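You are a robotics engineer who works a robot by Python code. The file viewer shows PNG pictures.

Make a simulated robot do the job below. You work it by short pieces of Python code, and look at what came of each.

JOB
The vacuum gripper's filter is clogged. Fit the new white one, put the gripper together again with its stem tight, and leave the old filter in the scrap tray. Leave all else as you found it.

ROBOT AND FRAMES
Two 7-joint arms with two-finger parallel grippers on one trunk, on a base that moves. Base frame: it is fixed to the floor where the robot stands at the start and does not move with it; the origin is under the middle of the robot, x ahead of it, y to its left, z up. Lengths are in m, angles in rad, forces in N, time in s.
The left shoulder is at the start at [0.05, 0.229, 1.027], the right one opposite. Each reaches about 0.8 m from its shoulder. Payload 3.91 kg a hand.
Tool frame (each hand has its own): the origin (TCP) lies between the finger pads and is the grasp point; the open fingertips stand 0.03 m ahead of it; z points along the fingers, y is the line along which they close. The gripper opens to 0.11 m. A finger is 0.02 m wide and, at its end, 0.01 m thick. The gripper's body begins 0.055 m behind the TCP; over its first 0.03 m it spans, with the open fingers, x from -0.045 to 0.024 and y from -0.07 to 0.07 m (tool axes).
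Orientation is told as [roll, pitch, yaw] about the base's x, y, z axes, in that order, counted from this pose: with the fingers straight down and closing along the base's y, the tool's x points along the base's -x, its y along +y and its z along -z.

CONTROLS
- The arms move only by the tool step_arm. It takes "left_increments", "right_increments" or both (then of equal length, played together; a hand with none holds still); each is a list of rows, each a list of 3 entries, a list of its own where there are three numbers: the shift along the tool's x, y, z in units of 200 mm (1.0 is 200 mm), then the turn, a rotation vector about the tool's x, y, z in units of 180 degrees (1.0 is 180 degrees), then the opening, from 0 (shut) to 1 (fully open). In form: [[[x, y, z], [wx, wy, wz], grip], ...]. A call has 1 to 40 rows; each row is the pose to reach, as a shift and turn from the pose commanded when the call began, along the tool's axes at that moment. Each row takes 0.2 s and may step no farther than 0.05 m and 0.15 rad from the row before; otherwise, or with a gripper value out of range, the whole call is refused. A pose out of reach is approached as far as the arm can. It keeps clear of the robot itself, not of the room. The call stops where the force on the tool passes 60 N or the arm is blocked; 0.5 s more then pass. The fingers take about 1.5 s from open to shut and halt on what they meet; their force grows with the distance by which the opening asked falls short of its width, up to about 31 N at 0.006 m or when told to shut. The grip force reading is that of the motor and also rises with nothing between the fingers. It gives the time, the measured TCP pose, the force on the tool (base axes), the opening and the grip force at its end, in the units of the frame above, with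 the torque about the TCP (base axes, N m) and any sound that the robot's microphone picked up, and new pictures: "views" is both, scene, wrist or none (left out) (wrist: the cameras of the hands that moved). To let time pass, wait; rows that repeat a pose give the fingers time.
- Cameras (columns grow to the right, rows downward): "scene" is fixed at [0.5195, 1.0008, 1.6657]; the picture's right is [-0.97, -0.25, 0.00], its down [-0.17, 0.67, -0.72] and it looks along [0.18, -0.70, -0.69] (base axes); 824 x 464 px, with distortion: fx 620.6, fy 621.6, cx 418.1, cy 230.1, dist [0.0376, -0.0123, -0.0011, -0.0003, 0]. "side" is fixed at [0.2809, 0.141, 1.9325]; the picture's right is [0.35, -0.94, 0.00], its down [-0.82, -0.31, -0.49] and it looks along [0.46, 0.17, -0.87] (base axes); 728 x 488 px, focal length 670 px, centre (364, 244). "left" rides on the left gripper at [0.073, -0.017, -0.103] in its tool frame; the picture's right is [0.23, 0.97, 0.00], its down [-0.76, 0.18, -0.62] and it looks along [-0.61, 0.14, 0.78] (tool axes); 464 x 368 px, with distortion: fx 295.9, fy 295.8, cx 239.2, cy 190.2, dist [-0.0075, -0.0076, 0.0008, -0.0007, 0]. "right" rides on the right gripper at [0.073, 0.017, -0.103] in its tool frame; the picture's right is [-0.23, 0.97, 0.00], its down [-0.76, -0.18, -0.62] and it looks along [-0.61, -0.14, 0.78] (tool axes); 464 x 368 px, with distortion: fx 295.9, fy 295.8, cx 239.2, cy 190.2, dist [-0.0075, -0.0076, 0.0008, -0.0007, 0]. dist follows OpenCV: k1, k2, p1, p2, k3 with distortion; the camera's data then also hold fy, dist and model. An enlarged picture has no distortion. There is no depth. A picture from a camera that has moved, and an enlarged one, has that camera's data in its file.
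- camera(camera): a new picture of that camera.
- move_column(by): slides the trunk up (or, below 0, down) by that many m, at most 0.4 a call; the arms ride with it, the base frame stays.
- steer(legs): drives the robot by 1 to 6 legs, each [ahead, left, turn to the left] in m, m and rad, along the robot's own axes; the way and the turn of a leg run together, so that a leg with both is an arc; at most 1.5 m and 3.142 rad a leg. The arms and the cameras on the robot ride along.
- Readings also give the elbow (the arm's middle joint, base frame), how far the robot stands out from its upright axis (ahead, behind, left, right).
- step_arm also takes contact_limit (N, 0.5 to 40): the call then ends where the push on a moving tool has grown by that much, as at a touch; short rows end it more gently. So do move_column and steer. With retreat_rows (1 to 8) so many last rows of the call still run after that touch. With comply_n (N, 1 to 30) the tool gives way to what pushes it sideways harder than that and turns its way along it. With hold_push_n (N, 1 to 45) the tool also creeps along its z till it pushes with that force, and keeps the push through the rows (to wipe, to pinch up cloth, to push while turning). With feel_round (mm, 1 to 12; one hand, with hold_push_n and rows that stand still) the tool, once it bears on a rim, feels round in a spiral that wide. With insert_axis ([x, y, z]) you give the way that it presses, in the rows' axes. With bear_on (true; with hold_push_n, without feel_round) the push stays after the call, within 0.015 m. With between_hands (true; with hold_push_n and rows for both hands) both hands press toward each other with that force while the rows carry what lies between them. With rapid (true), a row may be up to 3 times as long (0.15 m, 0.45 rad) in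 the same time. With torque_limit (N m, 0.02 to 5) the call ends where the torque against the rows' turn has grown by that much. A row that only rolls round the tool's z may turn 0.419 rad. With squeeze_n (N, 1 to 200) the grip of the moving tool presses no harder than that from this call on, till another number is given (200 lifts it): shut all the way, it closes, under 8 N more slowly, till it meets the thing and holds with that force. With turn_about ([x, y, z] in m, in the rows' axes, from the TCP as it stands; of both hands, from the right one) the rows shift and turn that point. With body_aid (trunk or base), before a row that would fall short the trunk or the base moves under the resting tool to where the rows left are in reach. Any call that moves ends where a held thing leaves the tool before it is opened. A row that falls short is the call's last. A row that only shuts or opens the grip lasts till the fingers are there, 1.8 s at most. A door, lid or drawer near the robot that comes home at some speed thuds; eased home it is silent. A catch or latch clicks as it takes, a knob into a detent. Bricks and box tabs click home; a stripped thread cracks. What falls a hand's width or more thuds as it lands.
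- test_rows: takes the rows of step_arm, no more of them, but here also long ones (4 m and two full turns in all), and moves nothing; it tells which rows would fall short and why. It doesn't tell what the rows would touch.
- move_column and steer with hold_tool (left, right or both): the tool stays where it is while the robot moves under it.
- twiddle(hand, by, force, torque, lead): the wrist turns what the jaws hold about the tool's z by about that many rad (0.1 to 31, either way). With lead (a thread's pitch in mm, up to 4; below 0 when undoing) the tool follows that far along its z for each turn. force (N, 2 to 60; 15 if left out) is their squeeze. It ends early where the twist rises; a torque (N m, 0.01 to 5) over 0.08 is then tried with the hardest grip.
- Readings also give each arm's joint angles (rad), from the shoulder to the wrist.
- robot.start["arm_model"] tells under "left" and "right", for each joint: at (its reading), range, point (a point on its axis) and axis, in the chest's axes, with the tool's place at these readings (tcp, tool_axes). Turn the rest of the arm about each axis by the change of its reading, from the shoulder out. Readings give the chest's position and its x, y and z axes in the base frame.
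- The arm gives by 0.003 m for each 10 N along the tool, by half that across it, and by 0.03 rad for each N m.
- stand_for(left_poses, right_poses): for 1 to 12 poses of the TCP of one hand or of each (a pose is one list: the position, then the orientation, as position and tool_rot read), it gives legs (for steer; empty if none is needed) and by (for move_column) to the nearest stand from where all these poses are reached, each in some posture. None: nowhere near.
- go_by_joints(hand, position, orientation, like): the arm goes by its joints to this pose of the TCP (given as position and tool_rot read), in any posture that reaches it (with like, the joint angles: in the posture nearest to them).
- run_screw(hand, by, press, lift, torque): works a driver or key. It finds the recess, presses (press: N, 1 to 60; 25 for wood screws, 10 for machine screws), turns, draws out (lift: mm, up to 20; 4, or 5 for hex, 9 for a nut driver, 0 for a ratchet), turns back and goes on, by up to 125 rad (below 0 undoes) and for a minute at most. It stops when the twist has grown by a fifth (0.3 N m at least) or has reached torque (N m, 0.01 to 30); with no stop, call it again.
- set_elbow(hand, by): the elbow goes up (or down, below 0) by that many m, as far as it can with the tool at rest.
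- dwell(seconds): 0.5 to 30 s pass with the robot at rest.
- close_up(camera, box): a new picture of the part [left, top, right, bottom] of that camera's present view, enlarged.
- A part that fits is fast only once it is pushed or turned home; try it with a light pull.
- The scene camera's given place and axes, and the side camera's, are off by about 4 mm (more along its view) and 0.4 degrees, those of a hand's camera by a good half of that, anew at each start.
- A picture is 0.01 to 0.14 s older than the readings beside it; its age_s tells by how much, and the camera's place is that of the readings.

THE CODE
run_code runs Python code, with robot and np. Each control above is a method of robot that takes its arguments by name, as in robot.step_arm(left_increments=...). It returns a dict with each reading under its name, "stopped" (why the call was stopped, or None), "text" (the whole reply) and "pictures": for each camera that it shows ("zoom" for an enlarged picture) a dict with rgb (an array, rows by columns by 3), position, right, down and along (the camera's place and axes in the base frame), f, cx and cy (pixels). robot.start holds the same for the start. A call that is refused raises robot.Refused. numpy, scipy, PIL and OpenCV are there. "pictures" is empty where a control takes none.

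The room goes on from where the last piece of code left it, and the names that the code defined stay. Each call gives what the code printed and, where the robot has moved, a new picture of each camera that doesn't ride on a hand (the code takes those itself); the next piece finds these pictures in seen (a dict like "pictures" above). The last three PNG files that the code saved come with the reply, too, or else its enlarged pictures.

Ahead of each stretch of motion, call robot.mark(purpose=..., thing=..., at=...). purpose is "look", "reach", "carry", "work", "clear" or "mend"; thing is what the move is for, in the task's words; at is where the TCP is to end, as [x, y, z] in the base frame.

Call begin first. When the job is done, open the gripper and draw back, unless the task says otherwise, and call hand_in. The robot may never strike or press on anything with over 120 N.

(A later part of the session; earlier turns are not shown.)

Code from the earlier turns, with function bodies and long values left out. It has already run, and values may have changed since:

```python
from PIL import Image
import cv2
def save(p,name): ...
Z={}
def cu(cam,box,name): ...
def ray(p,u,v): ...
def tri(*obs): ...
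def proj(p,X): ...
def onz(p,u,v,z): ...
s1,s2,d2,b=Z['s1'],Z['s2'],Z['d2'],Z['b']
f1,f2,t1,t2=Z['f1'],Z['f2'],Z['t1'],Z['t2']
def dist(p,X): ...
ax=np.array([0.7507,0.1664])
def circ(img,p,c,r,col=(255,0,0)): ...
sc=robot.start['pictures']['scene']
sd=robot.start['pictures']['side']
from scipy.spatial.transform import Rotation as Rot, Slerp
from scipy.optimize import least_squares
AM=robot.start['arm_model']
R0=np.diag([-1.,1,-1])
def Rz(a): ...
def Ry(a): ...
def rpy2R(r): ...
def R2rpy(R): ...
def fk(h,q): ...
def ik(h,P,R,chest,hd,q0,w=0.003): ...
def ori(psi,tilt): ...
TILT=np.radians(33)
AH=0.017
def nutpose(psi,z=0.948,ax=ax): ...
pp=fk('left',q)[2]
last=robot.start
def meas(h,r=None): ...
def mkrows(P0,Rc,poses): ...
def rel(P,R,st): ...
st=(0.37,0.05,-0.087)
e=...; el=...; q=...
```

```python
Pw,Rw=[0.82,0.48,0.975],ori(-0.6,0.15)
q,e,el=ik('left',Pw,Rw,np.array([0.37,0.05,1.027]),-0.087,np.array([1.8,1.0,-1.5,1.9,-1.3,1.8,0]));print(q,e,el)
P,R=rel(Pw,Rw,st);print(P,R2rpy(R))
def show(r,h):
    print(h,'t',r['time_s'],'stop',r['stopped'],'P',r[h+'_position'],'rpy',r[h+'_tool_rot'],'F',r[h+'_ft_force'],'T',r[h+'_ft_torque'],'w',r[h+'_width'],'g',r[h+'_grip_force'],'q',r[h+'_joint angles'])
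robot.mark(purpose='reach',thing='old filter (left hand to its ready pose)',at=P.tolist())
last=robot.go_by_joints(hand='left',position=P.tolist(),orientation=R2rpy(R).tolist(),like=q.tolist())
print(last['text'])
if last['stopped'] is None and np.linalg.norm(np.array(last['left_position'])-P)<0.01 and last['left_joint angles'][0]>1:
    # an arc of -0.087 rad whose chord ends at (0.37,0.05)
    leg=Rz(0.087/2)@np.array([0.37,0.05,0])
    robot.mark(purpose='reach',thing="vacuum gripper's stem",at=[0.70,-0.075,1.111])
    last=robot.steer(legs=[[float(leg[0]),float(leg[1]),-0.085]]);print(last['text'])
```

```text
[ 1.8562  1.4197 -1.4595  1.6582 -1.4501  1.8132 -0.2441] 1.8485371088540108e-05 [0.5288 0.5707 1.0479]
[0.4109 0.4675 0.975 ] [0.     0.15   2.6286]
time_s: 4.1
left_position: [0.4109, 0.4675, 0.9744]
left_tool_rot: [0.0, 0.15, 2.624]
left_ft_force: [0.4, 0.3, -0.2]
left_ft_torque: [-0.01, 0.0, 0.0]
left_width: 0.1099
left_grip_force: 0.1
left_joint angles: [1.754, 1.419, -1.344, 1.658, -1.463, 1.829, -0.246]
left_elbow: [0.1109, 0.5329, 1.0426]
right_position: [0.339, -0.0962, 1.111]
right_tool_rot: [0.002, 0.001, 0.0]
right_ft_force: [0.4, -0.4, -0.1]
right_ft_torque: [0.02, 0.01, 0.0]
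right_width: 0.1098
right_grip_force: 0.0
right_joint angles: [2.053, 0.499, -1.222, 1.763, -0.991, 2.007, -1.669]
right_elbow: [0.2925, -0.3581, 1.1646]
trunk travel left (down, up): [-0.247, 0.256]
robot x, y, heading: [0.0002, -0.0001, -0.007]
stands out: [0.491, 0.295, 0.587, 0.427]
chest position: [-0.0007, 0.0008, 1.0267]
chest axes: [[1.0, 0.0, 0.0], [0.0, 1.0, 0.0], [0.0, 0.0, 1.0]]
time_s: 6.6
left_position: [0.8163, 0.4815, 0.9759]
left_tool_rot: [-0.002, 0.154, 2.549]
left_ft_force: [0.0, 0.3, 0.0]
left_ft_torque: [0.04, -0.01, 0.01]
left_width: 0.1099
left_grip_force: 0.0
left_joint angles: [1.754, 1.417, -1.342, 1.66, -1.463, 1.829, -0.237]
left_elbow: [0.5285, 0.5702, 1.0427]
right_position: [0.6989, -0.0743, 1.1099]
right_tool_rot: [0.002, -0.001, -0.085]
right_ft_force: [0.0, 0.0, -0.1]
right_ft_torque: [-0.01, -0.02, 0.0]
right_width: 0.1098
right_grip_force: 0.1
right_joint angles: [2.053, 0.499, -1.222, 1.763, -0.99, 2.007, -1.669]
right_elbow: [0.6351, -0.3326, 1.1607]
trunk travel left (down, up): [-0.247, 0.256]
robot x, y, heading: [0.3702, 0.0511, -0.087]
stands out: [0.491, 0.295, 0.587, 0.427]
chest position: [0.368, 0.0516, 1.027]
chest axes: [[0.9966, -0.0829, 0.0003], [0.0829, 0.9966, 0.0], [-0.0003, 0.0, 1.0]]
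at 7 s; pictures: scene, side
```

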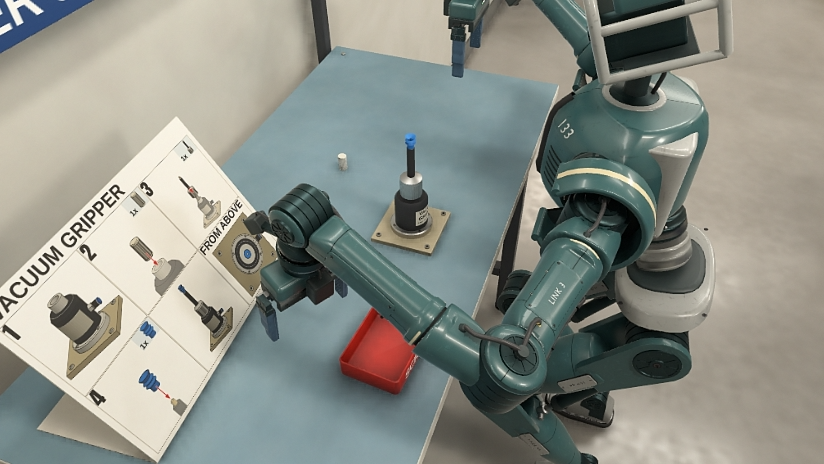

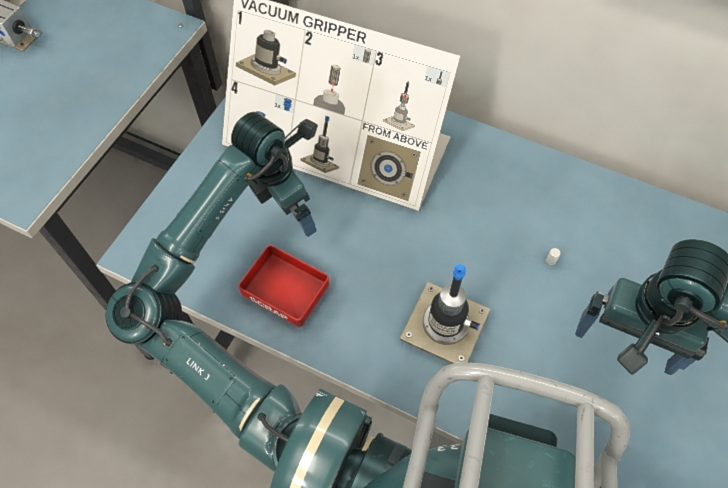

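```python
def dots(p,pts,name,col=(255,0,0)):
    im=np.ascontiguousarray(p['rgb']).copy()
    for X in pts:
        u,v=proj(p,X);cv2.circle(im,(int(round(u*16)),int(round(v*16))),32,col,-1,cv2.LINE_AA,4)
    Image.fromarray(im).save(name);return im
def handpts(h):
    P,R=meas(h);w=last[h+'_width']/2;s=1 if h=='right' else -1
    L=[[0.073,0.017*s,-0.103]]+[[x,y*w,0.03] for x in(-.01,.01) for y in(-1,1)]+[[x,y,-0.055] for x in (0.024,-0.024) for y in (-.07,0,.07)]
    return [P+R@np.array(l) for l in L]
p=cu('side',[560,240,728,385],'h1');dots(p,handpts('right'),'h1.png')
p=cu('scene',[225,180,365,350],'h2');dots(p,handpts('left'),'h2.png')
p=cu('scene',[425,0,505,85],'h3');dots(p,handpts('right'),'h3.png')
for a0,a1 in [(0,180),(-5,175),(-10,170),(-15,185)]:
    poses=[]
    P,R=nutpose(np.radians(70));poses.append((P-0.12*R[:,2],R,0.6))
    P,R=nutpose(np.radians(30));poses.append((P-0.03*R[:,2],R,0.6))
    for a in [a0,40,90,140,a1,140,90,40,a0,40,90,140,a1]:
        poses.append((*nutpose(np.radians(a)),0.6))
    print(a0,a1,robot.test_rows(right_increments=mkrows(*meas('right'),poses))['text'])
```

```text
h1 3.37 times; it has an f, cx and cy of its own (488, 728, 3)
h2 2.71 times; it has an f, cx and cy of its own (460, 824, 3)
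h3 5.48 times; it has an f, cx and cy of its own (460, 824, 3)
0 180 every row is in reach
-5 175 right hand would fall short: row 3, 4, 11, 12 (row 3: joint 2, 6, 7 at its end (1 is at the shoulder); short by 0.009 m and 1.658 rad; another posture of the arm reaches the last pose; with body_aid the robot looks for a place from which the rows are in reach)
-10 170 right hand would fall short: row 3, 4, 11, 12 (row 3: joint 2, 6, 7 at its end (1 is at the shoulder); short by 0.01 m and 1.588 rad; another posture of the arm reaches the last pose; with body_aid the robot looks for a place from which the rows are in reach)
-15 185 right hand would fall short: row 3, 4, 11, 12 (row 3: joint 2, 6, 7 at its end (1 is at the shoulder); short by 0.01 m and 1.501 rad; the last pose is in reach with the trunk moved by 0.05 m; with body_aid the robot looks for a place from which the rows are in reach)
at 7 s; pictures: scene, side, h1.png, h2.png, h3.png
```

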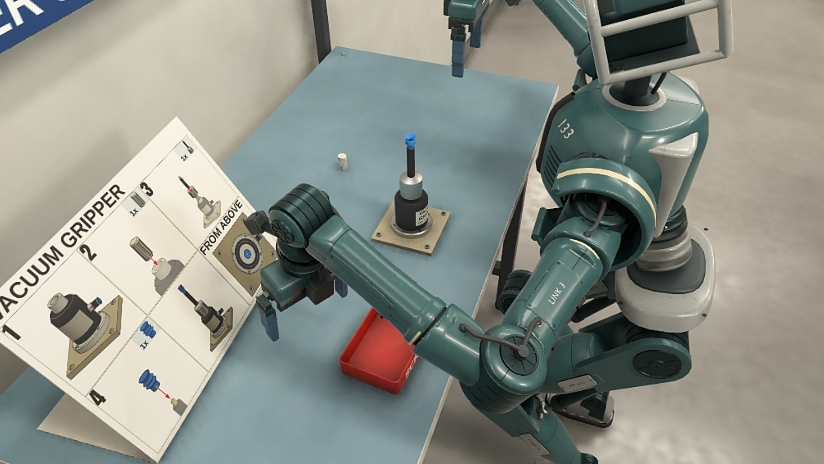

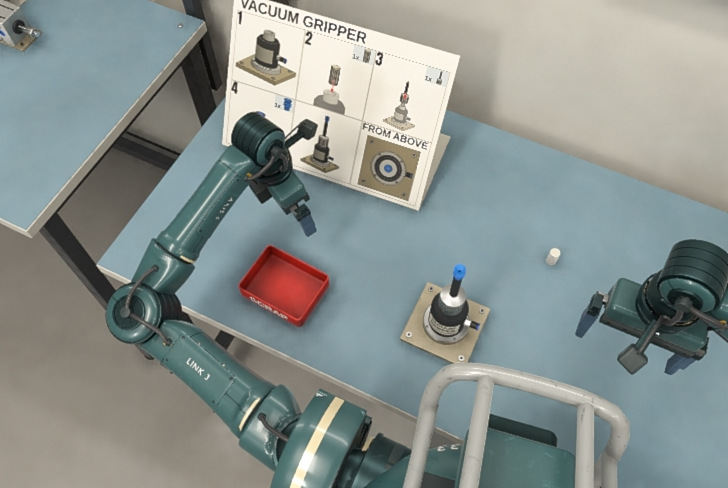

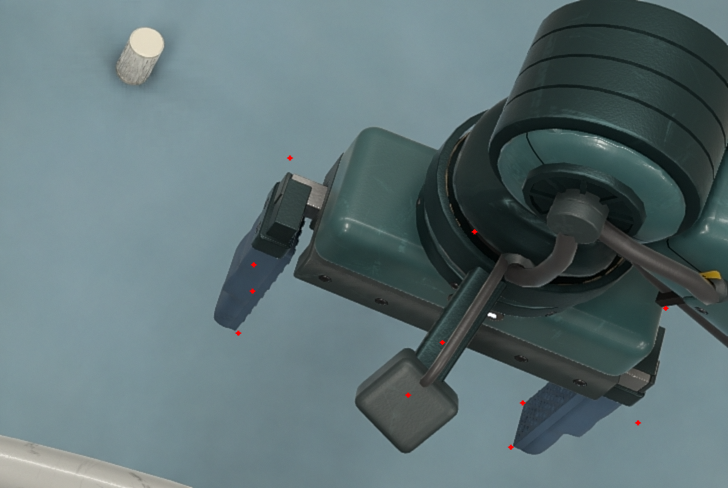

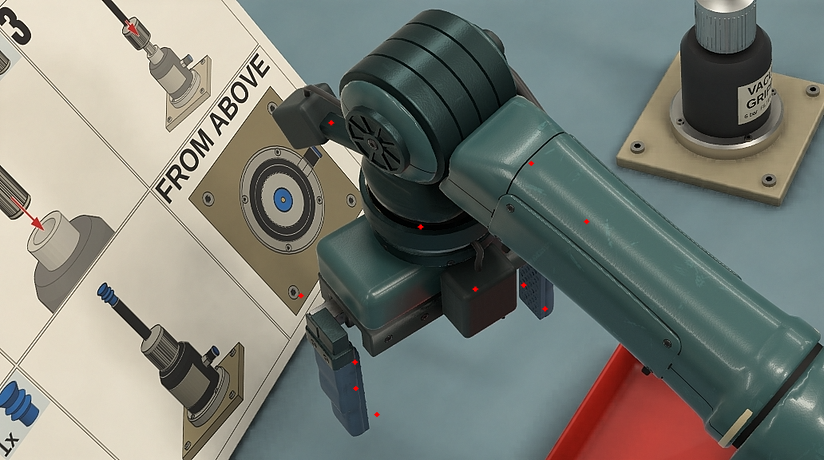

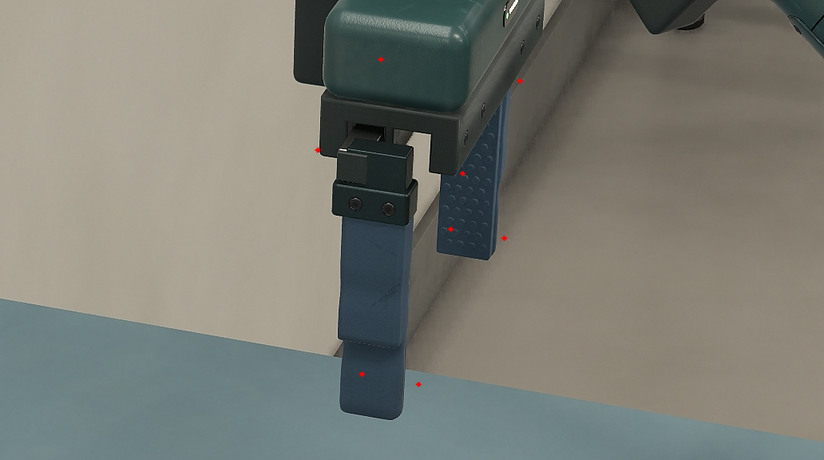

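```python
from scipy.interpolate import PchipInterpolator
def cor(p):
    p=dict(p)
    if abs(p['position'][1]-1.0008)<1e-3: p['cx']-=0.0045*p['f'];p['cy']+=0.006*p['f']
    elif abs(p['position'][2]-1.9325)<1e-3: p['cx']-=0.001*p['f'];p['cy']-=0.001*p['f']
    return p
ct,e=tri((cor(s2),400,65),(cor(d2),380,69));print('cup',ct,e)
nt,e=tri((cor(s2),403,303),(cor(d2),339,222));print('nut',nt,e)
def state(h,r=None):
    r=r or last;P,R=meas(h,r);y=R[:,1];psi=np.arctan2(y[0],-y[1]);hd=np.array([np.cos(psi),np.sin(psi),0])
    return np.r_[P,psi,np.arctan2(R[:,2]@hd,-R[2,2]),r[h+'_width']/0.11]
def path(W,vl=0.04,va=0.135,nmin=3):
    W=np.array(W,float);d=np.diff(W,axis=0)
    seg=np.maximum(np.maximum(np.linalg.norm(d[:,:3],axis=1)/vl,np.hypot(d[:,3],d[:,4])/va),0.3)
    f=PchipInterpolator(np.r_[0,np.cumsum(np.sqrt(seg))],W);u=np.linspace(0,f.x[-1],800);X=f(u);d=np.diff(X,axis=0)
    s=np.r_[0,np.cumsum(np.maximum(np.linalg.norm(d[:,:3],axis=1)/vl,np.hypot(d[:,3],d[:,4])/va)+1e-9)]
    n=nmin
    while True:
        k=np.arange(n);w=np.minimum(1,np.minimum((k+1)/2.5,(n-k)/3.0))
        if w.sum()>=s[-1]:break
        n+=1
    S=f(np.interp(np.cumsum(w)/w.sum()*s[-1],s,u))
    return [(x[:3],ori(x[3],x[4]),float(np.clip(x[5],0,1))) for x in S]
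def nutst(psi,z,g,back=0,a=None):
    P,R=nutpose(psi,z,ax if a is None else a);return np.r_[P-back*np.array([np.cos(psi),np.sin(psi),0]),psi,TILT,g]
def clearance(poses,top):
    out=[]
    pts=[(z,0.0095) for z in np.arange(top-0.09,top+1e-6,0.005)]
    for P,R,g in poses:
        w=g*0.055;m=1
        boxes=[([-.011,w,-.055],[.011,w+.018,.03]),([-.011,-w-.018,-.055],[.011,-w,.03]),([-.045,-.07,-.11],[.024,.07,-.055]),([.06,0,-.14],[.105,.04,-.095])]
        for z,r in pts:
            x=R.T@(np.array([*ax,z])-P)
            for lo,hi in boxes: m=min(m,np.linalg.norm(x-np.clip(x,lo,hi))-r)
        out.append(round(m,3))
    return out
ax=(ct[:2]+nt[:2])/2;ZN=nt[2]-0.014
s0=state('right');print(s0)
W=[s0,np.r_[0.715,0.06,1.04,np.radians(75),0.45,0.8],nutst(np.radians(25),ZN+0.025,0.7,0.02)]
poses=path(W);print(len(poses),np.array(clearance(poses,ct[2])))
rows=mkrows(*meas('right'),poses);print(robot.test_rows(right_increments=rows)['text'])
```

```text
cup [0.7461 0.1652 1.0594] [0.0004, 0.0004]
nut [0.7459 0.1648 0.9706] [0.0005, 0.0005]
[ 0.6989 -0.0743  1.1099  3.0566 -0.001   0.9982]
22 [0.159 0.153 0.143 0.135 0.128 0.122 0.117 0.113 0.11  0.107 0.105 0.1
 0.094 0.089 0.078 0.062 0.047 0.034 0.025 0.023 0.026 0.029]
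every row is in reach
at 7 s; pictures: scene, side
```

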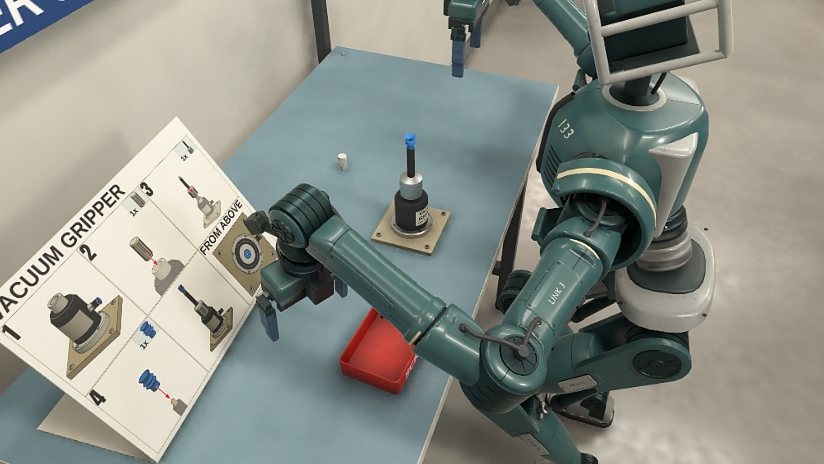

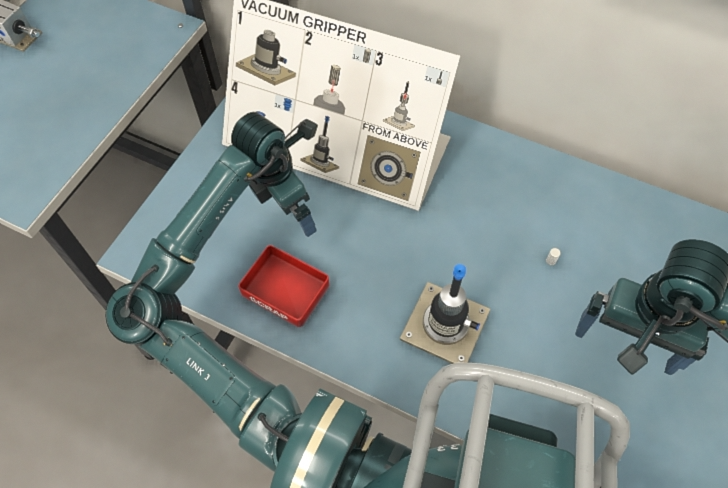

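```python
CMD={}
def go(h,poses,base=None,**kw):
    global last
    b=base or CMD.get(h) or meas(h)
    last=robot.step_arm(**{h+'_increments':mkrows(*b,poses)},**kw)
    CMD[h]=(np.array(poses[-1][0]),poses[-1][1]) if last['stopped'] is None and not any(k in kw for k in('hold_push_n','comply_n')) else None
    show(last,h);P,R=meas(h)
    print('  off target mm',((P-poses[-1][0])*1000).round(1),'mrad',(Rot.from_matrix(R@poses[-1][1].T).as_rotvec()*1000).round(0))
    ex=[l for l in last['text'].split('\n') if not l.startswith(('left_','right_','time_s','trunk','robot x','stands','chest'))]
    if ex:print('  ',ex)
    return last
robot.mark(purpose='reach',thing="vacuum gripper's stem",at=poses[-1][0].tolist())
r=go('right',poses,views='wrist');Z['r1']=r['pictures']['right'];L1=last
def over(p,cs,name=None,sc_=1):
    p=dict(p);im=np.ascontiguousarray(p['rgb']).copy()
    if sc_!=1:
        im=cv2.resize(im,None,fx=sc_,fy=sc_,interpolation=cv2.INTER_CUBIC)
        for k in('f','fy'):
            if k in p:p[k]*=sc_
        p['cx']=(p['cx']+.5)*sc_-.5;p['cy']=(p['cy']+.5)*sc_-.5
    for c,rr in cs:circ(im,p,c,rr)
    if name:Image.fromarray(im).save(name)
    return im
cs=[([*ax,ct[2]],0.009),([*ax,nt[2]],0.02)]
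over(Z['r1'],cs+[(x,0.0004) for x in handpts('right')[1:5]],'r1.png',2)
p=cu('scene',[365,115,465,225],'h4');dots(cor(p),handpts('right'),'h4.png')
p=cu('side',[395,245,515,365],'h5');dots(cor(p),handpts('right'),'h5.png')
```

```text
right t 11.4 stop None P [0.7182, 0.1522, 0.9966] rpy [0.001, 0.577, -2.701] F [-0.7, -0.3, 0.4] T [0.02, -0.05, -0.02] w 0.0782 g 0.0 q [2.683, -0.101, -1.974, 1.89, -1.117, 0.738, 1.302]
  off target mm [-1.3 -0.4  0.7] mrad [-0. -1.  4.]
   ["right joints allow a turn about the tool's z of: [0.873, -4.363]"]
h4 4.20 times; it has an f, cx and cy of its own (460, 824, 3)
h5 4.07 times; it has an f, cx and cy of its own (488, 728, 3)
at 11 s; pictures: scene, side, r1.png, h4.png, h5.png
```

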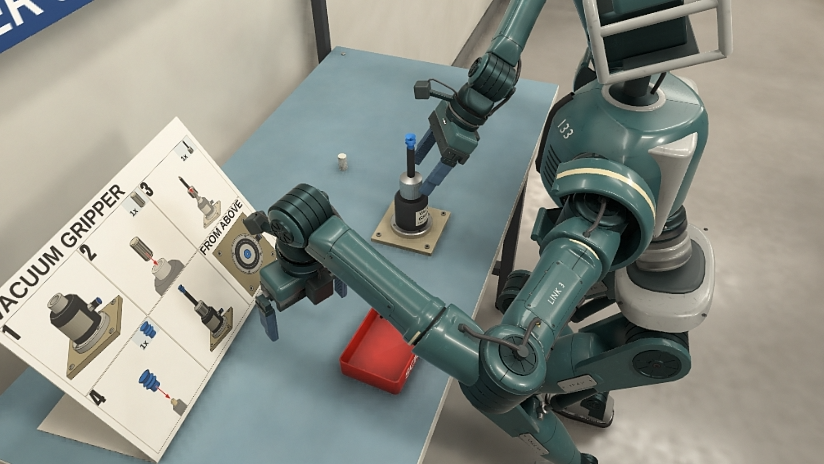

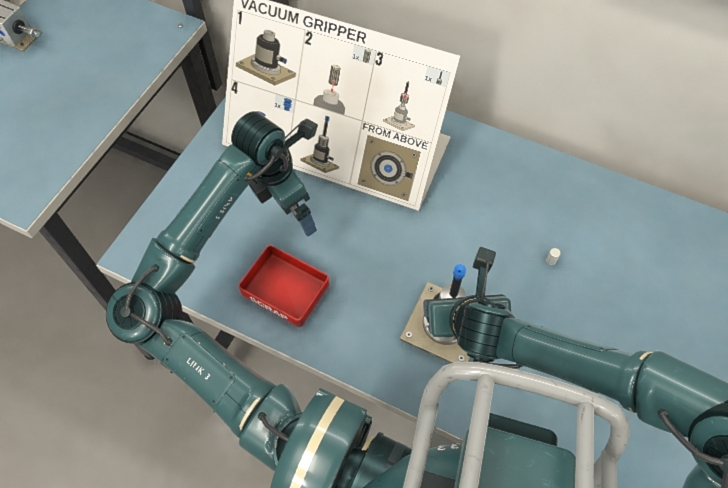

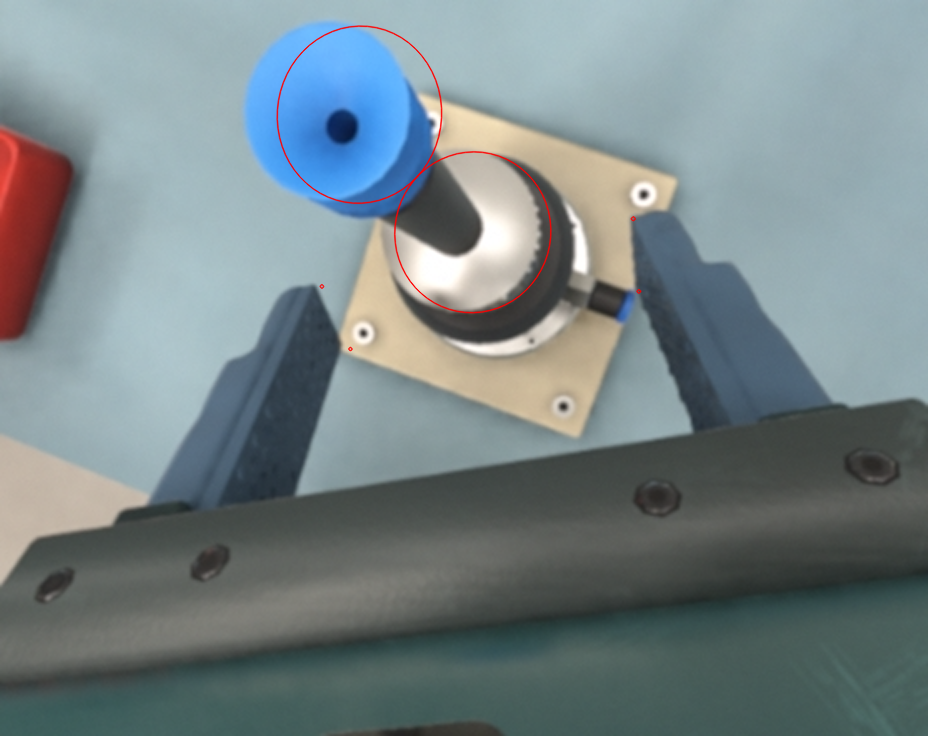

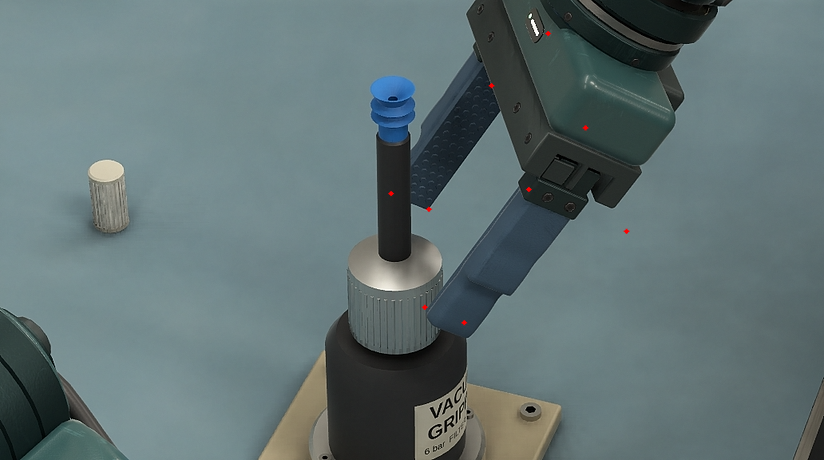

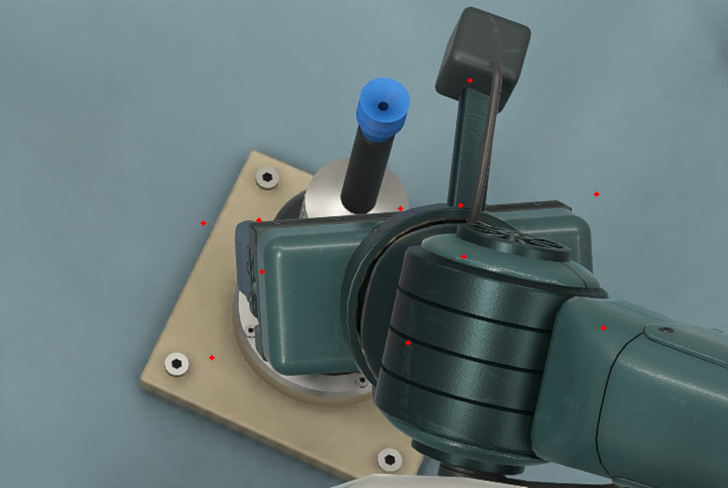

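```python
p=cu('right',[140,60,350,230],'r2')
p=cu('right',[105,0,245,115],'r3')
p=cu('right',[180,65,300,180],'r4')
```

```text
r2 2.19 times; it has an f, cx and cy of its own (374, 464, 3)
r3 3.20 times; it has an f, cx and cy of its own (374, 464, 3)
r4 3.24 times; it has an f, cx and cy of its own (374, 464, 3)
at 11 s; pictures: r2.png, r3.png, r4.png
```

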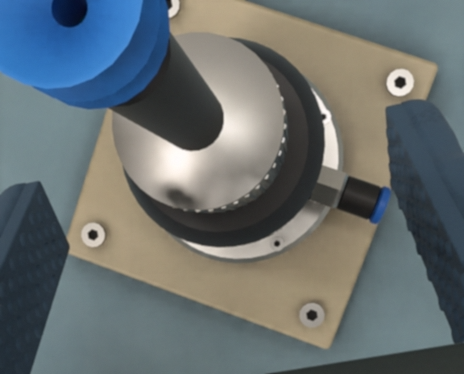

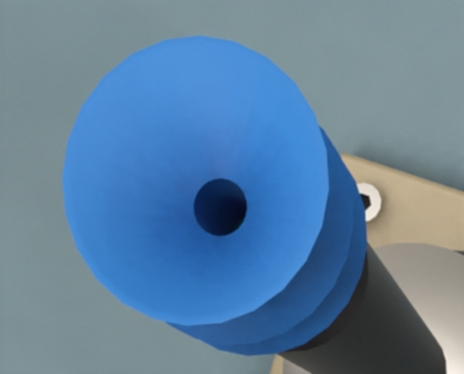

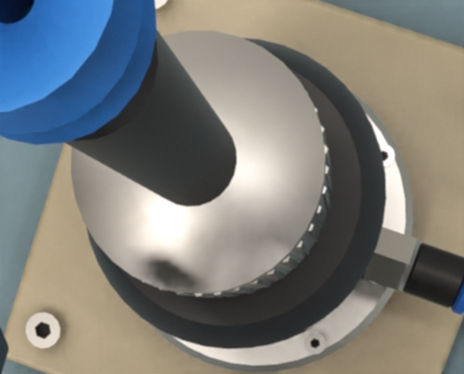

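```python
def adj(p,c,Rt=None):
    # c: 3 shift + 3 rotvec in camera axes
    A=np.array([p['right'],p['down'],p['along']]).T;q=dict(p)
    q['position']=np.array(p['position'])+A@c[:3];B=A@Rot.from_rotvec(c[3:]).as_matrix()
    q['right'],q['down'],q['along']=B.T;return q
Pa,Ra=np.array([0.6989,-0.0743,1.1099]),rpy2R([0.002,-0.001,-0.085]);Pb,Rb=meas('right',L1)
def model(x):
    cS,cD,cW=x[:6],x[6:12],x[12:18];a=x[18:20];zc,zn,zs,hs,th=x[20:25];F=x[25:28];fw,fz,fg=x[28:31]
    S=lambda i,j:np.r_[a,zs]+Rz(th)@[i*hs,j*hs,0]
    C,N=np.r_[a,zc],np.r_[a,zn]
    fin=lambda P,R,w,i,j:P+R@[i*fw,j*(w/2+fg),fz]
    O=[(s1,cS,S(1,1),296,371,1),(s1,cS,S(-1,1),461.5,413,1),(s1,cS,S(-1,-1),517,300,1),(s2,cS,C,400,65,1),(s2,cS,N,403,303,1.5),(f2,cS,F,408,191,2),
       (Z['b'],cD,S(1,1),244,140,1),(Z['b'],cD,S(-1,1),151,331,1),(Z['b'],cD,S(-1,-1),370,430,1),(Z['b'],cD,S(1,-1),456,232,1),(d2,cD,C,380,69,1.5),(d2,cD,N,339,222,2),(f1,cD,F,368,199,2),
       (Z['r2'],cW,S(-1,1),93,234.5,1),(Z['r2'],cW,S(-1,-1),312,315,1),(Z['r2'],cW,S(1,-1),400,82,1),(Z['r3'],cW,S(1,1),363,202,2),(Z['r3'],cW,C,197,181,3),(Z['r4'],cW,N,198,162,2),
       (Z['r2'],cW,fin(Pb,Rb,.0782,1,-1),39,181,2),(Z['r2'],cW,fin(Pb,Rb,.0782,-1,-1),69,250,3),(Z['r2'],cW,fin(Pb,Rb,.0782,1,1),387,106,2),
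       (Z['h4'],cS,fin(Pb,Rb,.0782,-1,1),429,210,2),(Z['h3'],cS,fin(Pa,Ra,.1098,-1,-1),436,255,3),(Z['h3'],cS,fin(Pa,Ra,.1098,1,-1),491,260,3),
       (Z['h1'],cD,fin(Pa,Ra,.1098,1,1),234,330,3),(Z['h1'],cD,fin(Pa,Ra,.1098,1,-1),513,447,3)]
    res=[(proj(adj(p,c),X)-[u,v])/s for p,c,X,u,v,s in O]
    pr=np.r_[cS/([.004]*3+[.006]*3),cD/([.004]*3+[.006]*3),cW/([.002]*3+[.004]*3),(fw-.01)/.001,(fz-.03)/.001,fg/.001]
    return np.r_[np.concatenate(res),pr]
x0=np.r_[np.zeros(18),ax,1.058,0.968,0.856,0.0485,-0.09,0.938,0.02,0.875,.01,.03,0]
s=least_squares(model,x0,x_scale=0.001);X=s.x;sg=np.sqrt(np.diag(np.linalg.inv(s.jac.T@s.jac)))
print(X[:18].reshape(3,6));print(X[18:]);print(sg[18:]);print(s.fun.round(1))
```

```text
[[ 0.0024 -0.0011 -0.0007  0.0057  0.0013  0.0028]
 [ 0.0008  0.0004 -0.0013  0.0003 -0.0015  0.0005]
 [ 0.0009  0.     -0.0005 -0.0019  0.0011 -0.0006]]
[ 0.7457  0.1666  1.0613  0.9728  0.8621  0.048  -0.0946  0.9342  0.0229
  0.882   0.01    0.0304  0.0011]
[0.0005 0.0004 0.001  0.0012 0.0013 0.0002 0.003  0.001  0.0009 0.0017
 0.0003 0.0008 0.0004]
[-0.3 -0.1 -0.2 -0.   0.2  0.1  0.3  0.1  0.  -0.  -0.1 -0.  -0.   0.1
  0.1  0.3 -0.5 -0.2  0.2 -0.3  0.1  0.1 -0.1 -0.2 -0.   0.1  0.1  0.
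  0.1 -0.3  0.2  0.1 -0.2  0.   0.1 -0.4 -0.2  0.7 -0.2  0.2  0.4 -0.1
 -0.2 -0.   0.2  0.   0.1 -0.8 -0.4  0.5  0.6  0.3  0.1 -0.1  0.6 -0.3
 -0.2  1.   0.2  0.5  0.2  0.1 -0.3  0.  -0.2  0.1  0.5  0.  -0.3 -0.5
  0.3 -0.2  0.   0.4  1.1]
at 11 s; pictures: none, as the robot has not moved
```

```python
cS,cD,cWr=X[:6],X[6:12],X[12:18];ax=X[18:20].copy();ZCUP=X[20];ZNT=X[21];FN=X[25:28].copy();ZN=0.958
def cor(p):
    if abs(p['position'][1]-1.0008)<1e-3: return adj(p,cS)
    if abs(p['position'][2]-1.9325)<1e-3: return adj(p,cD)
    return p
CMD['right']=None
A0,A1=np.radians(2),np.radians(178)
GO=0.5
W=[state('right'),nutst(np.radians(12),ZN+0.008,0.58,0.004),nutst(A0,ZN,GO)]
poses=path(W,vl=0.012,va=0.11);print(np.array(clearance(poses,ZCUP)))
def swing(a0,a1,z0,z1,g,va=0.14,up=2.5,dn=2.5):
    n=2
    while True:
        k=np.arange(n);w=np.minimum(1,np.minimum((k+1)/up,(n-k)/dn))
        if w.sum()*va>=abs(a1-a0):break
        n+=1
    return [(*nutpose(a0+(a1-a0)*t,z0+(z1-z0)*t,ax),g) for t in np.cumsum(w)/w.sum()]
t=robot.test_rows(right_increments=mkrows(*meas('right'),poses+swing(A0,A1,ZN,ZN,GO)))['text'];print(t)
if t.startswith('every'):
    robot.mark(purpose='reach',thing="vacuum gripper's stem",at=poses[-1][0].tolist())
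    r=go('right',poses,views='wrist');Z['r5']=r['pictures']['right']
    over(adj(Z['r5'],cWr),[([*ax,ZCUP],0.009),([*ax,ZNT],0.02)],'r5.png',2)
    P,R=meas('right')
    if last['stopped'] is None and np.linalg.norm(P-poses[-1][0])<0.0015:
        r=go('right',[(*poses[-1][:2],0)])
    p=cu('scene',[365,115,465,225],'h4')
```

```text
[0.027 0.021 0.015 0.011 0.01  0.01 ]
every row is in reach
right t 13.3 stop None P [0.7365, 0.1665, 0.9717] rpy [0.001, 0.574, -3.108] F [-0.2, -0.6, -0.3] T [-0.04, 0.03, -0.04] w 0.0541 g 0.1 q [2.58, -0.272, -1.944, 1.71, -1.18, 0.998, 1.703]
  off target mm [ 0.   0.3 -0.6] mrad [-1.  2. -2.]
   ["right joints allow a turn about the tool's z of: [0.873, -4.712]"]
right t 14.3 stop None P [0.7377, 0.1661, 0.9706] rpy [0.002, 0.574, -3.11] F [-0.4, -3.2, 0.0] T [0.06, 0.0, 0.08] w 0.0391 g 31.0 q [2.58, -0.271, -1.946, 1.712, -1.18, 0.998, 1.703]
  off target mm [ 1.2 -0.1 -1.7] mrad [-2.  2. -4.]
   ["right joints allow a turn about the tool's z of: [0.873, -4.712]"]
h4 4.20 times; it has an f, cx and cy of its own (460, 824, 3)
at 14 s; pictures: scene, side, r5.png, h4.png
```

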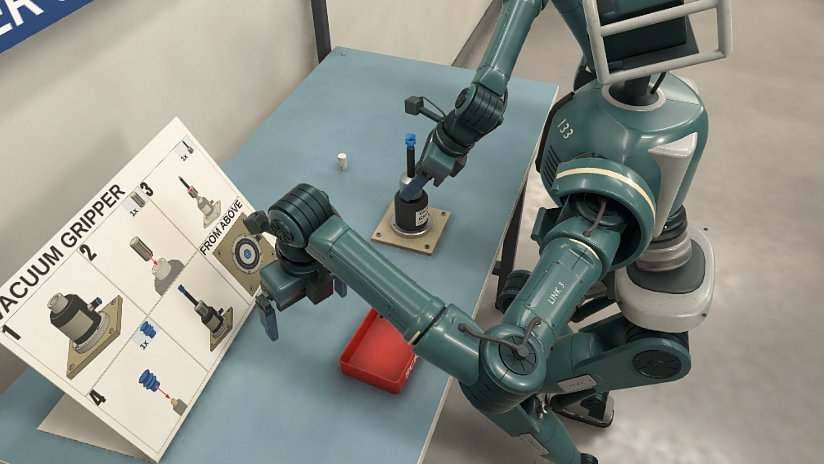

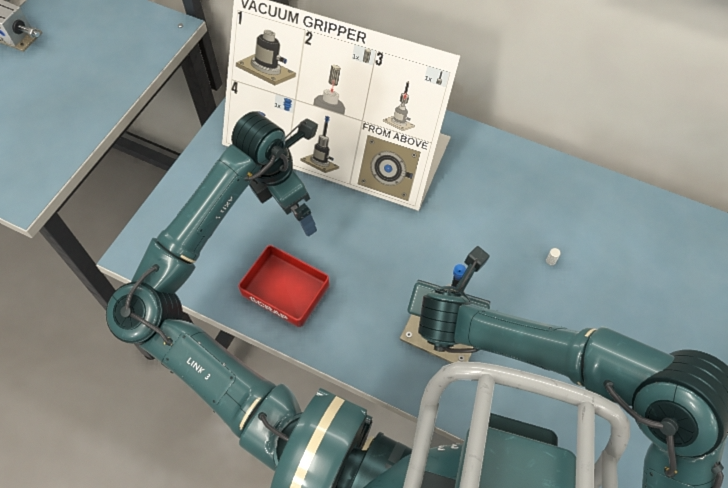

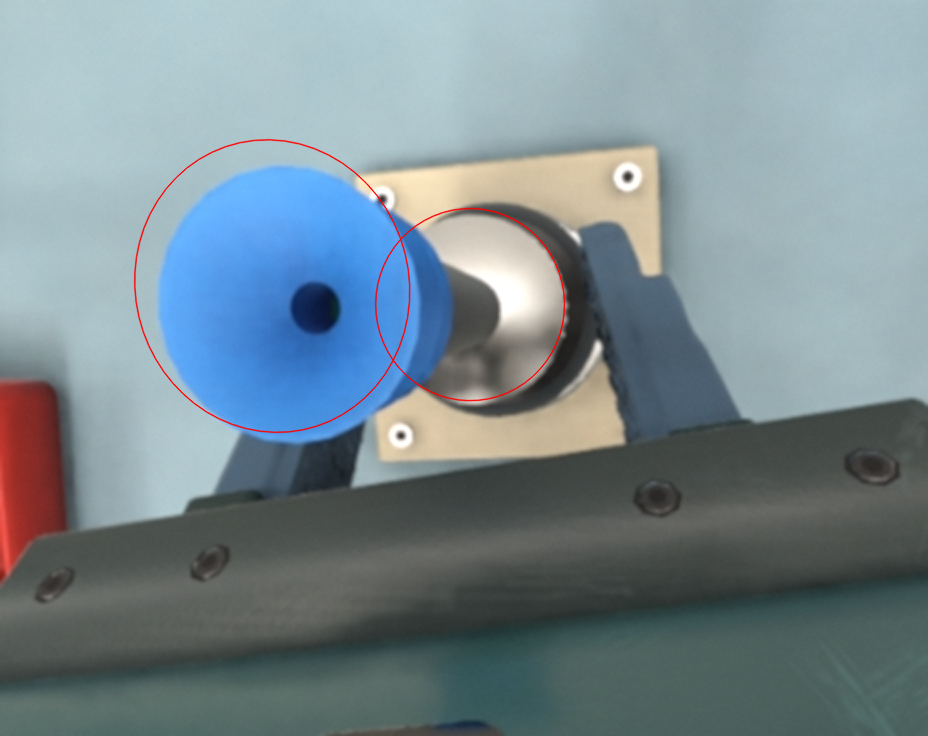

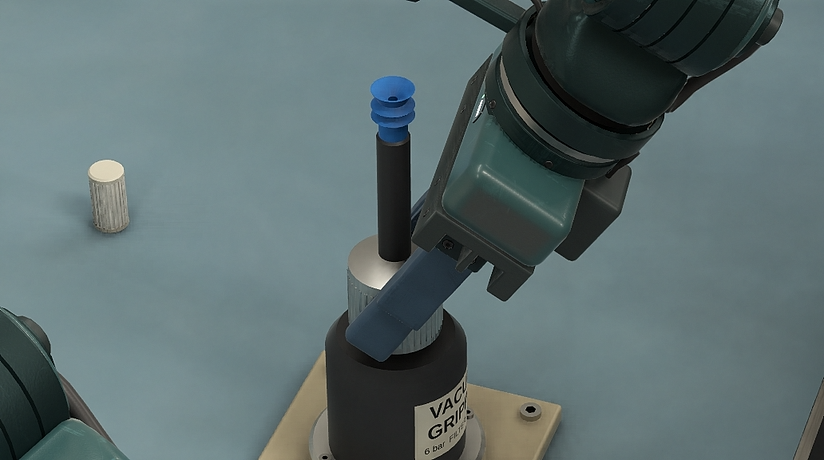

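```python
ax=np.array([0.7456,0.1662])
Z['g0']=robot.camera(camera='right')['pictures']['right']
poses=swing(A0,np.radians(50),ZN,ZN+0.0002,0,va=0.12,up=4)
robot.mark(purpose='work',thing="vacuum gripper's stem (unscrew)",at=poses[-1][0].tolist())
r=go('right',poses,views='wrist',torque_limit=1.5);Z['g1']=r['pictures']['right']
Image.fromarray(np.hstack([Z['g0']['rgb'],Z['g1']['rgb']])).save('w.png')
p=cu('scene',[360,125,465,260],'h4')
```

```text
right t 16.6 stop None P [0.7398, 0.1598, 0.9715] rpy [0.0, 0.575, -2.269] F [-0.2, -0.2, -0.1] T [0.04, 0.07, 0.01] w 0.0391 g 30.9 q [2.321, 0.052, -1.878, 1.874, -1.344, 0.747, 0.881]
  off target mm [ 0.2  0.7 -1. ] mrad [-1.  1. -0.]
   ["right joints allow a turn about the tool's z of: [2.967, -3.84]"]
h4 3.42 times; it has an f, cx and cy of its own (460, 824, 3)
at 17 s; pictures: scene, side, w.png, h4.png
```

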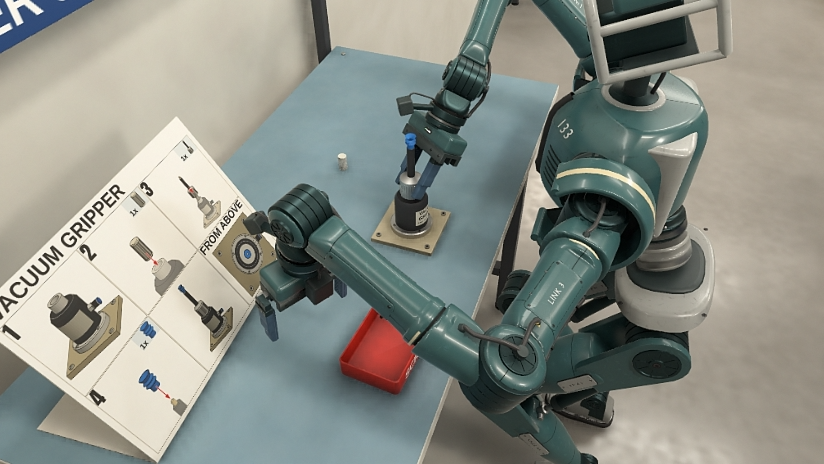

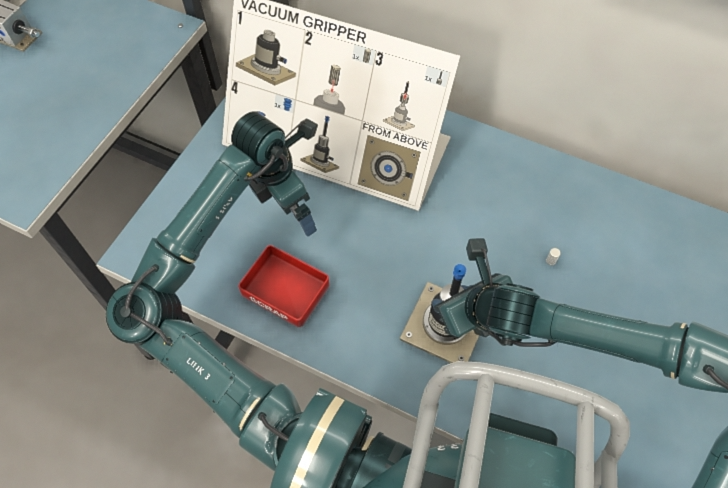

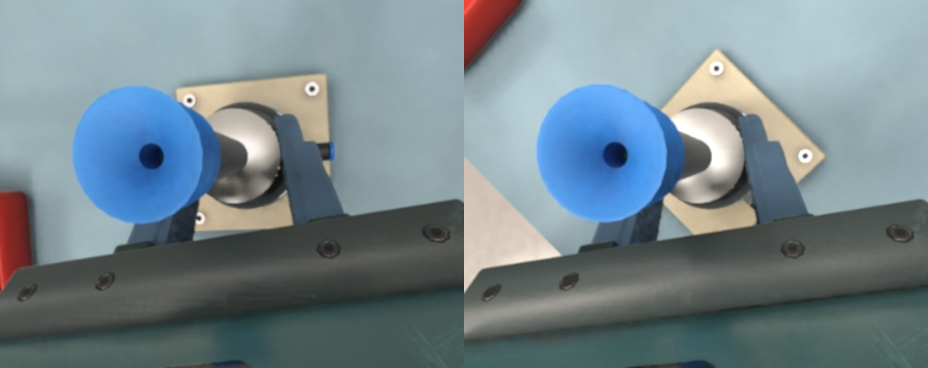

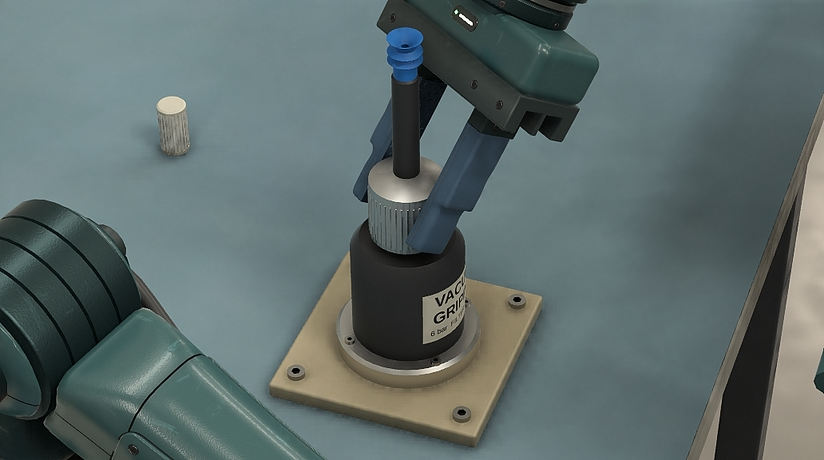

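```python
def cupc(p):
    im=p['rgb'].astype(float);w=np.clip((im[...,2]-im[...,0]-55)/25,0,1);w[:,:340]=0;w[:,460:]=0;w[170:]=0
    n,lab,stt,_=cv2.connectedComponentsWithStats((w>0).astype(np.uint8));k=1+np.argmax(stt[1:,4]);w=w*(lab==k)
    yy,xx=np.mgrid[:w.shape[0],:w.shape[1]];u=(w*xx).sum()/w.sum();c=int(round(u));y0=stt[k,1]
    top=y0+10-w[:y0+10,c-5:c+6].sum(0).mean()
    return np.array([u,(w*yy).sum()/w.sum(),top])
C0=cupc(s2)
def rise(name='h4'):
    p=robot.close_up(camera='scene',box=[375,125,450,205])['pictures']['zoom'];Z[name]=p;save(p,name+'.png')
    c=cupc(p);print('  cup shift px',(c-C0).round(2),'rise mm',((C0-c)[1:]/2.8).round(2))
rise()
poses=swing(np.radians(50),A1,ZN+0.0002,ZN+0.0019,0)
robot.mark(purpose='work',thing="vacuum gripper's stem (unscrew)",at=poses[-1][0].tolist())
r=go('right',poses,torque_limit=1.0);rise()
```

```text
cup shift px [-0.2  -0.2  -0.23] rise mm [0.07 0.08]
right t 20.6 stop None P [0.753, 0.1661, 0.9731] rpy [0.003, 0.576, -0.032] F [-2.9, -0.7, -3.0] T [-0.08, -0.12, -0.01] w 0.039 g 30.0 q [1.782, -0.347, -1.503, 0.747, -0.892, 1.96, -1.934]
  off target mm [-1.9  0.2 -1.1] mrad [ 3. -0.  1.]
   ["right joints allow a turn about the tool's z of: [3.316, -1.047]"]
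  cup shift px [ 2.78 -3.64 -2.07] rise mm [1.3  0.74]
at 21 s; pictures: scene, side, h4.png
```

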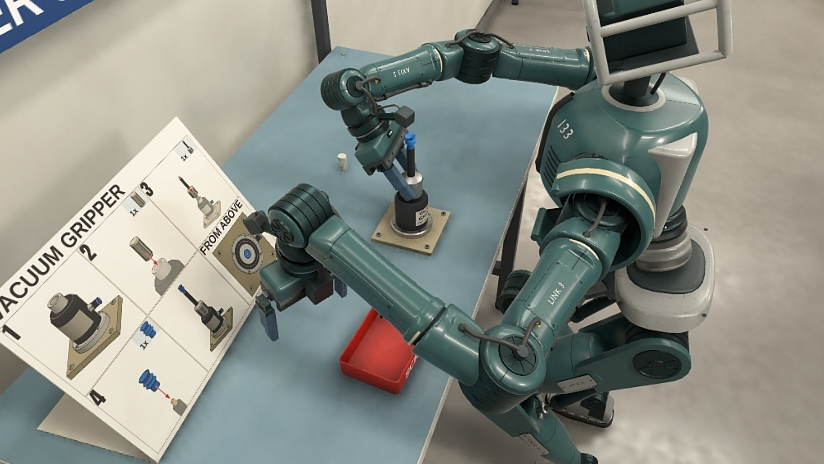

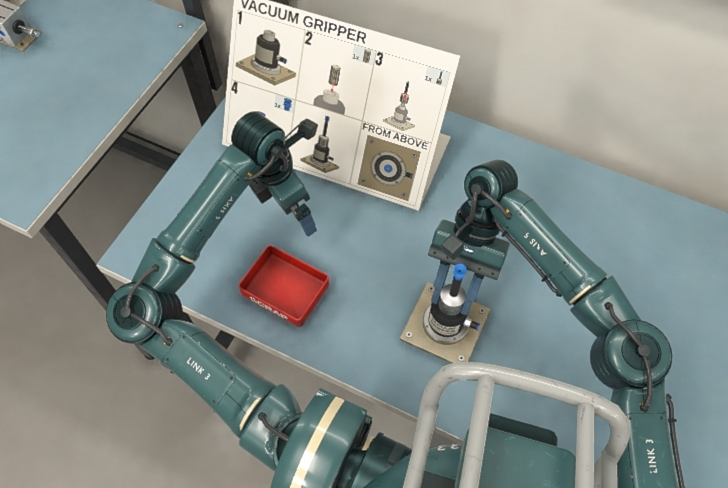

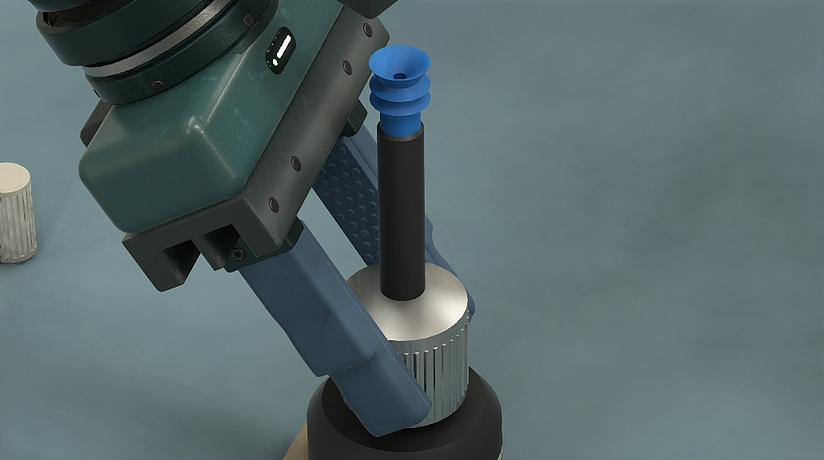

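```python
ax=np.array([0.7453,0.1662]);LEAD=0.0015/(2*np.pi);turned=A1-A0;GO=0.46
def rise(name='h4'):
    p=robot.close_up(camera='scene',box=[375,125,450,205])['pictures']['zoom'];Z[name]=p;save(p,name+'.png')
    c=cupc(p);v=(C0-c)[2]/2.8;print('  rise mm',round(v,2));return v/1000
def stroke_off():
    global turned,zg
    zg=ZN+turned*LEAD
    robot.mark(purpose='work',thing="vacuum gripper's stem (unscrew)",at=nutpose(A1,zg,ax)[0].tolist())
    back=swing(A1,A0,zg+0.001,zg,GO,va=0.145)
    r=go('right',[(*CMD['right'],GO)]+back+[(*back[-1][:2],0)])
    if r['stopped'] or abs(r['right_width']-0.039)>0.002 or np.linalg.norm(r['right_ft_force'])>8: return 'odd'
    r=go('right',swing(A0,A1,zg,zg+0.002,0,va=0.145),torque_limit=1.0)
    if r['stopped']: return 'odd'
    turned+=A1-A0;v=rise();print('turns',turned/2/np.pi,'expected mm',turned*LEAD*1000)
    return 'free?' if v>turned*LEAD+0.0006 or r['right_ft_force'][2]>-1.8 else ('odd' if v<turned*LEAD-0.0005 else 'held')
for i in range(2):
    s=stroke_off();print(s)
    if s!='held':break
```

```text
right t 26.8 stop None P [0.7363, 0.1661, 0.9733] rpy [0.001, 0.572, -3.109] F [0.6, -2.5, -0.4] T [0.04, 0.01, -0.04] w 0.0388 g 30.5 q [2.578, -0.269, -1.944, 1.712, -1.183, 1.0, 1.703]
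  off target mm [0.3 0.2 0.3] mrad [-1.  4. -3.]
   ["right joints allow a turn about the tool's z of: [0.873, -4.712]"]
right t 32.1 stop None P [0.7534, 0.166, 0.9737] rpy [0.0, 0.576, -0.034] F [-3.2, -1.5, -3.5] T [-0.03, -0.08, -0.02] w 0.0388 g 30.8 q [1.798, -0.349, -1.531, 0.744, -0.86, 1.955, -1.943]
  off target mm [-1.2  0.1 -1.3] mrad [0. 0. 1.]
   ["right joints allow a turn about the tool's z of: [3.316, -1.047]"]
  rise mm 1.47
turns 0.9777777777777777 expected mm 1.4666666666666668
held
right t 38.4 stop None P [0.7356, 0.1672, 0.9733] rpy [-0.006, 0.575, -3.11] F [0.8, -1.0, 0.5] T [0.05, -0.03, 0.04] w 0.0384 g 31.0 q [2.58, -0.262, -1.937, 1.716, -1.185, 1.005, 1.707]
  off target mm [-0.4  1.3 -0.4] mrad [ 5.  1. -0.]
   ["right joints allow a turn about the tool's z of: [1.047, -4.712]"]
right t 43.4 stop None P [0.7562, 0.1657, 0.9731] rpy [-0.003, 0.578, -0.037] F [2.6, -1.3, -3.8] T [-0.02, -0.04, -0.01] w 0.0386 g 31.5 q [1.794, -0.354, -1.518, 0.73, -0.873, 1.965, -1.941]
  off target mm [ 1.6 -0.2 -2.6] mrad [-2.  2. -0.]
   ["right joints allow a turn about the tool's z of: [3.316, -1.047]"]
  rise mm 2.23
turns 1.4666666666666666 expected mm 2.1999999999999997
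held
at 43 s; pictures: scene, side, h4.png
```

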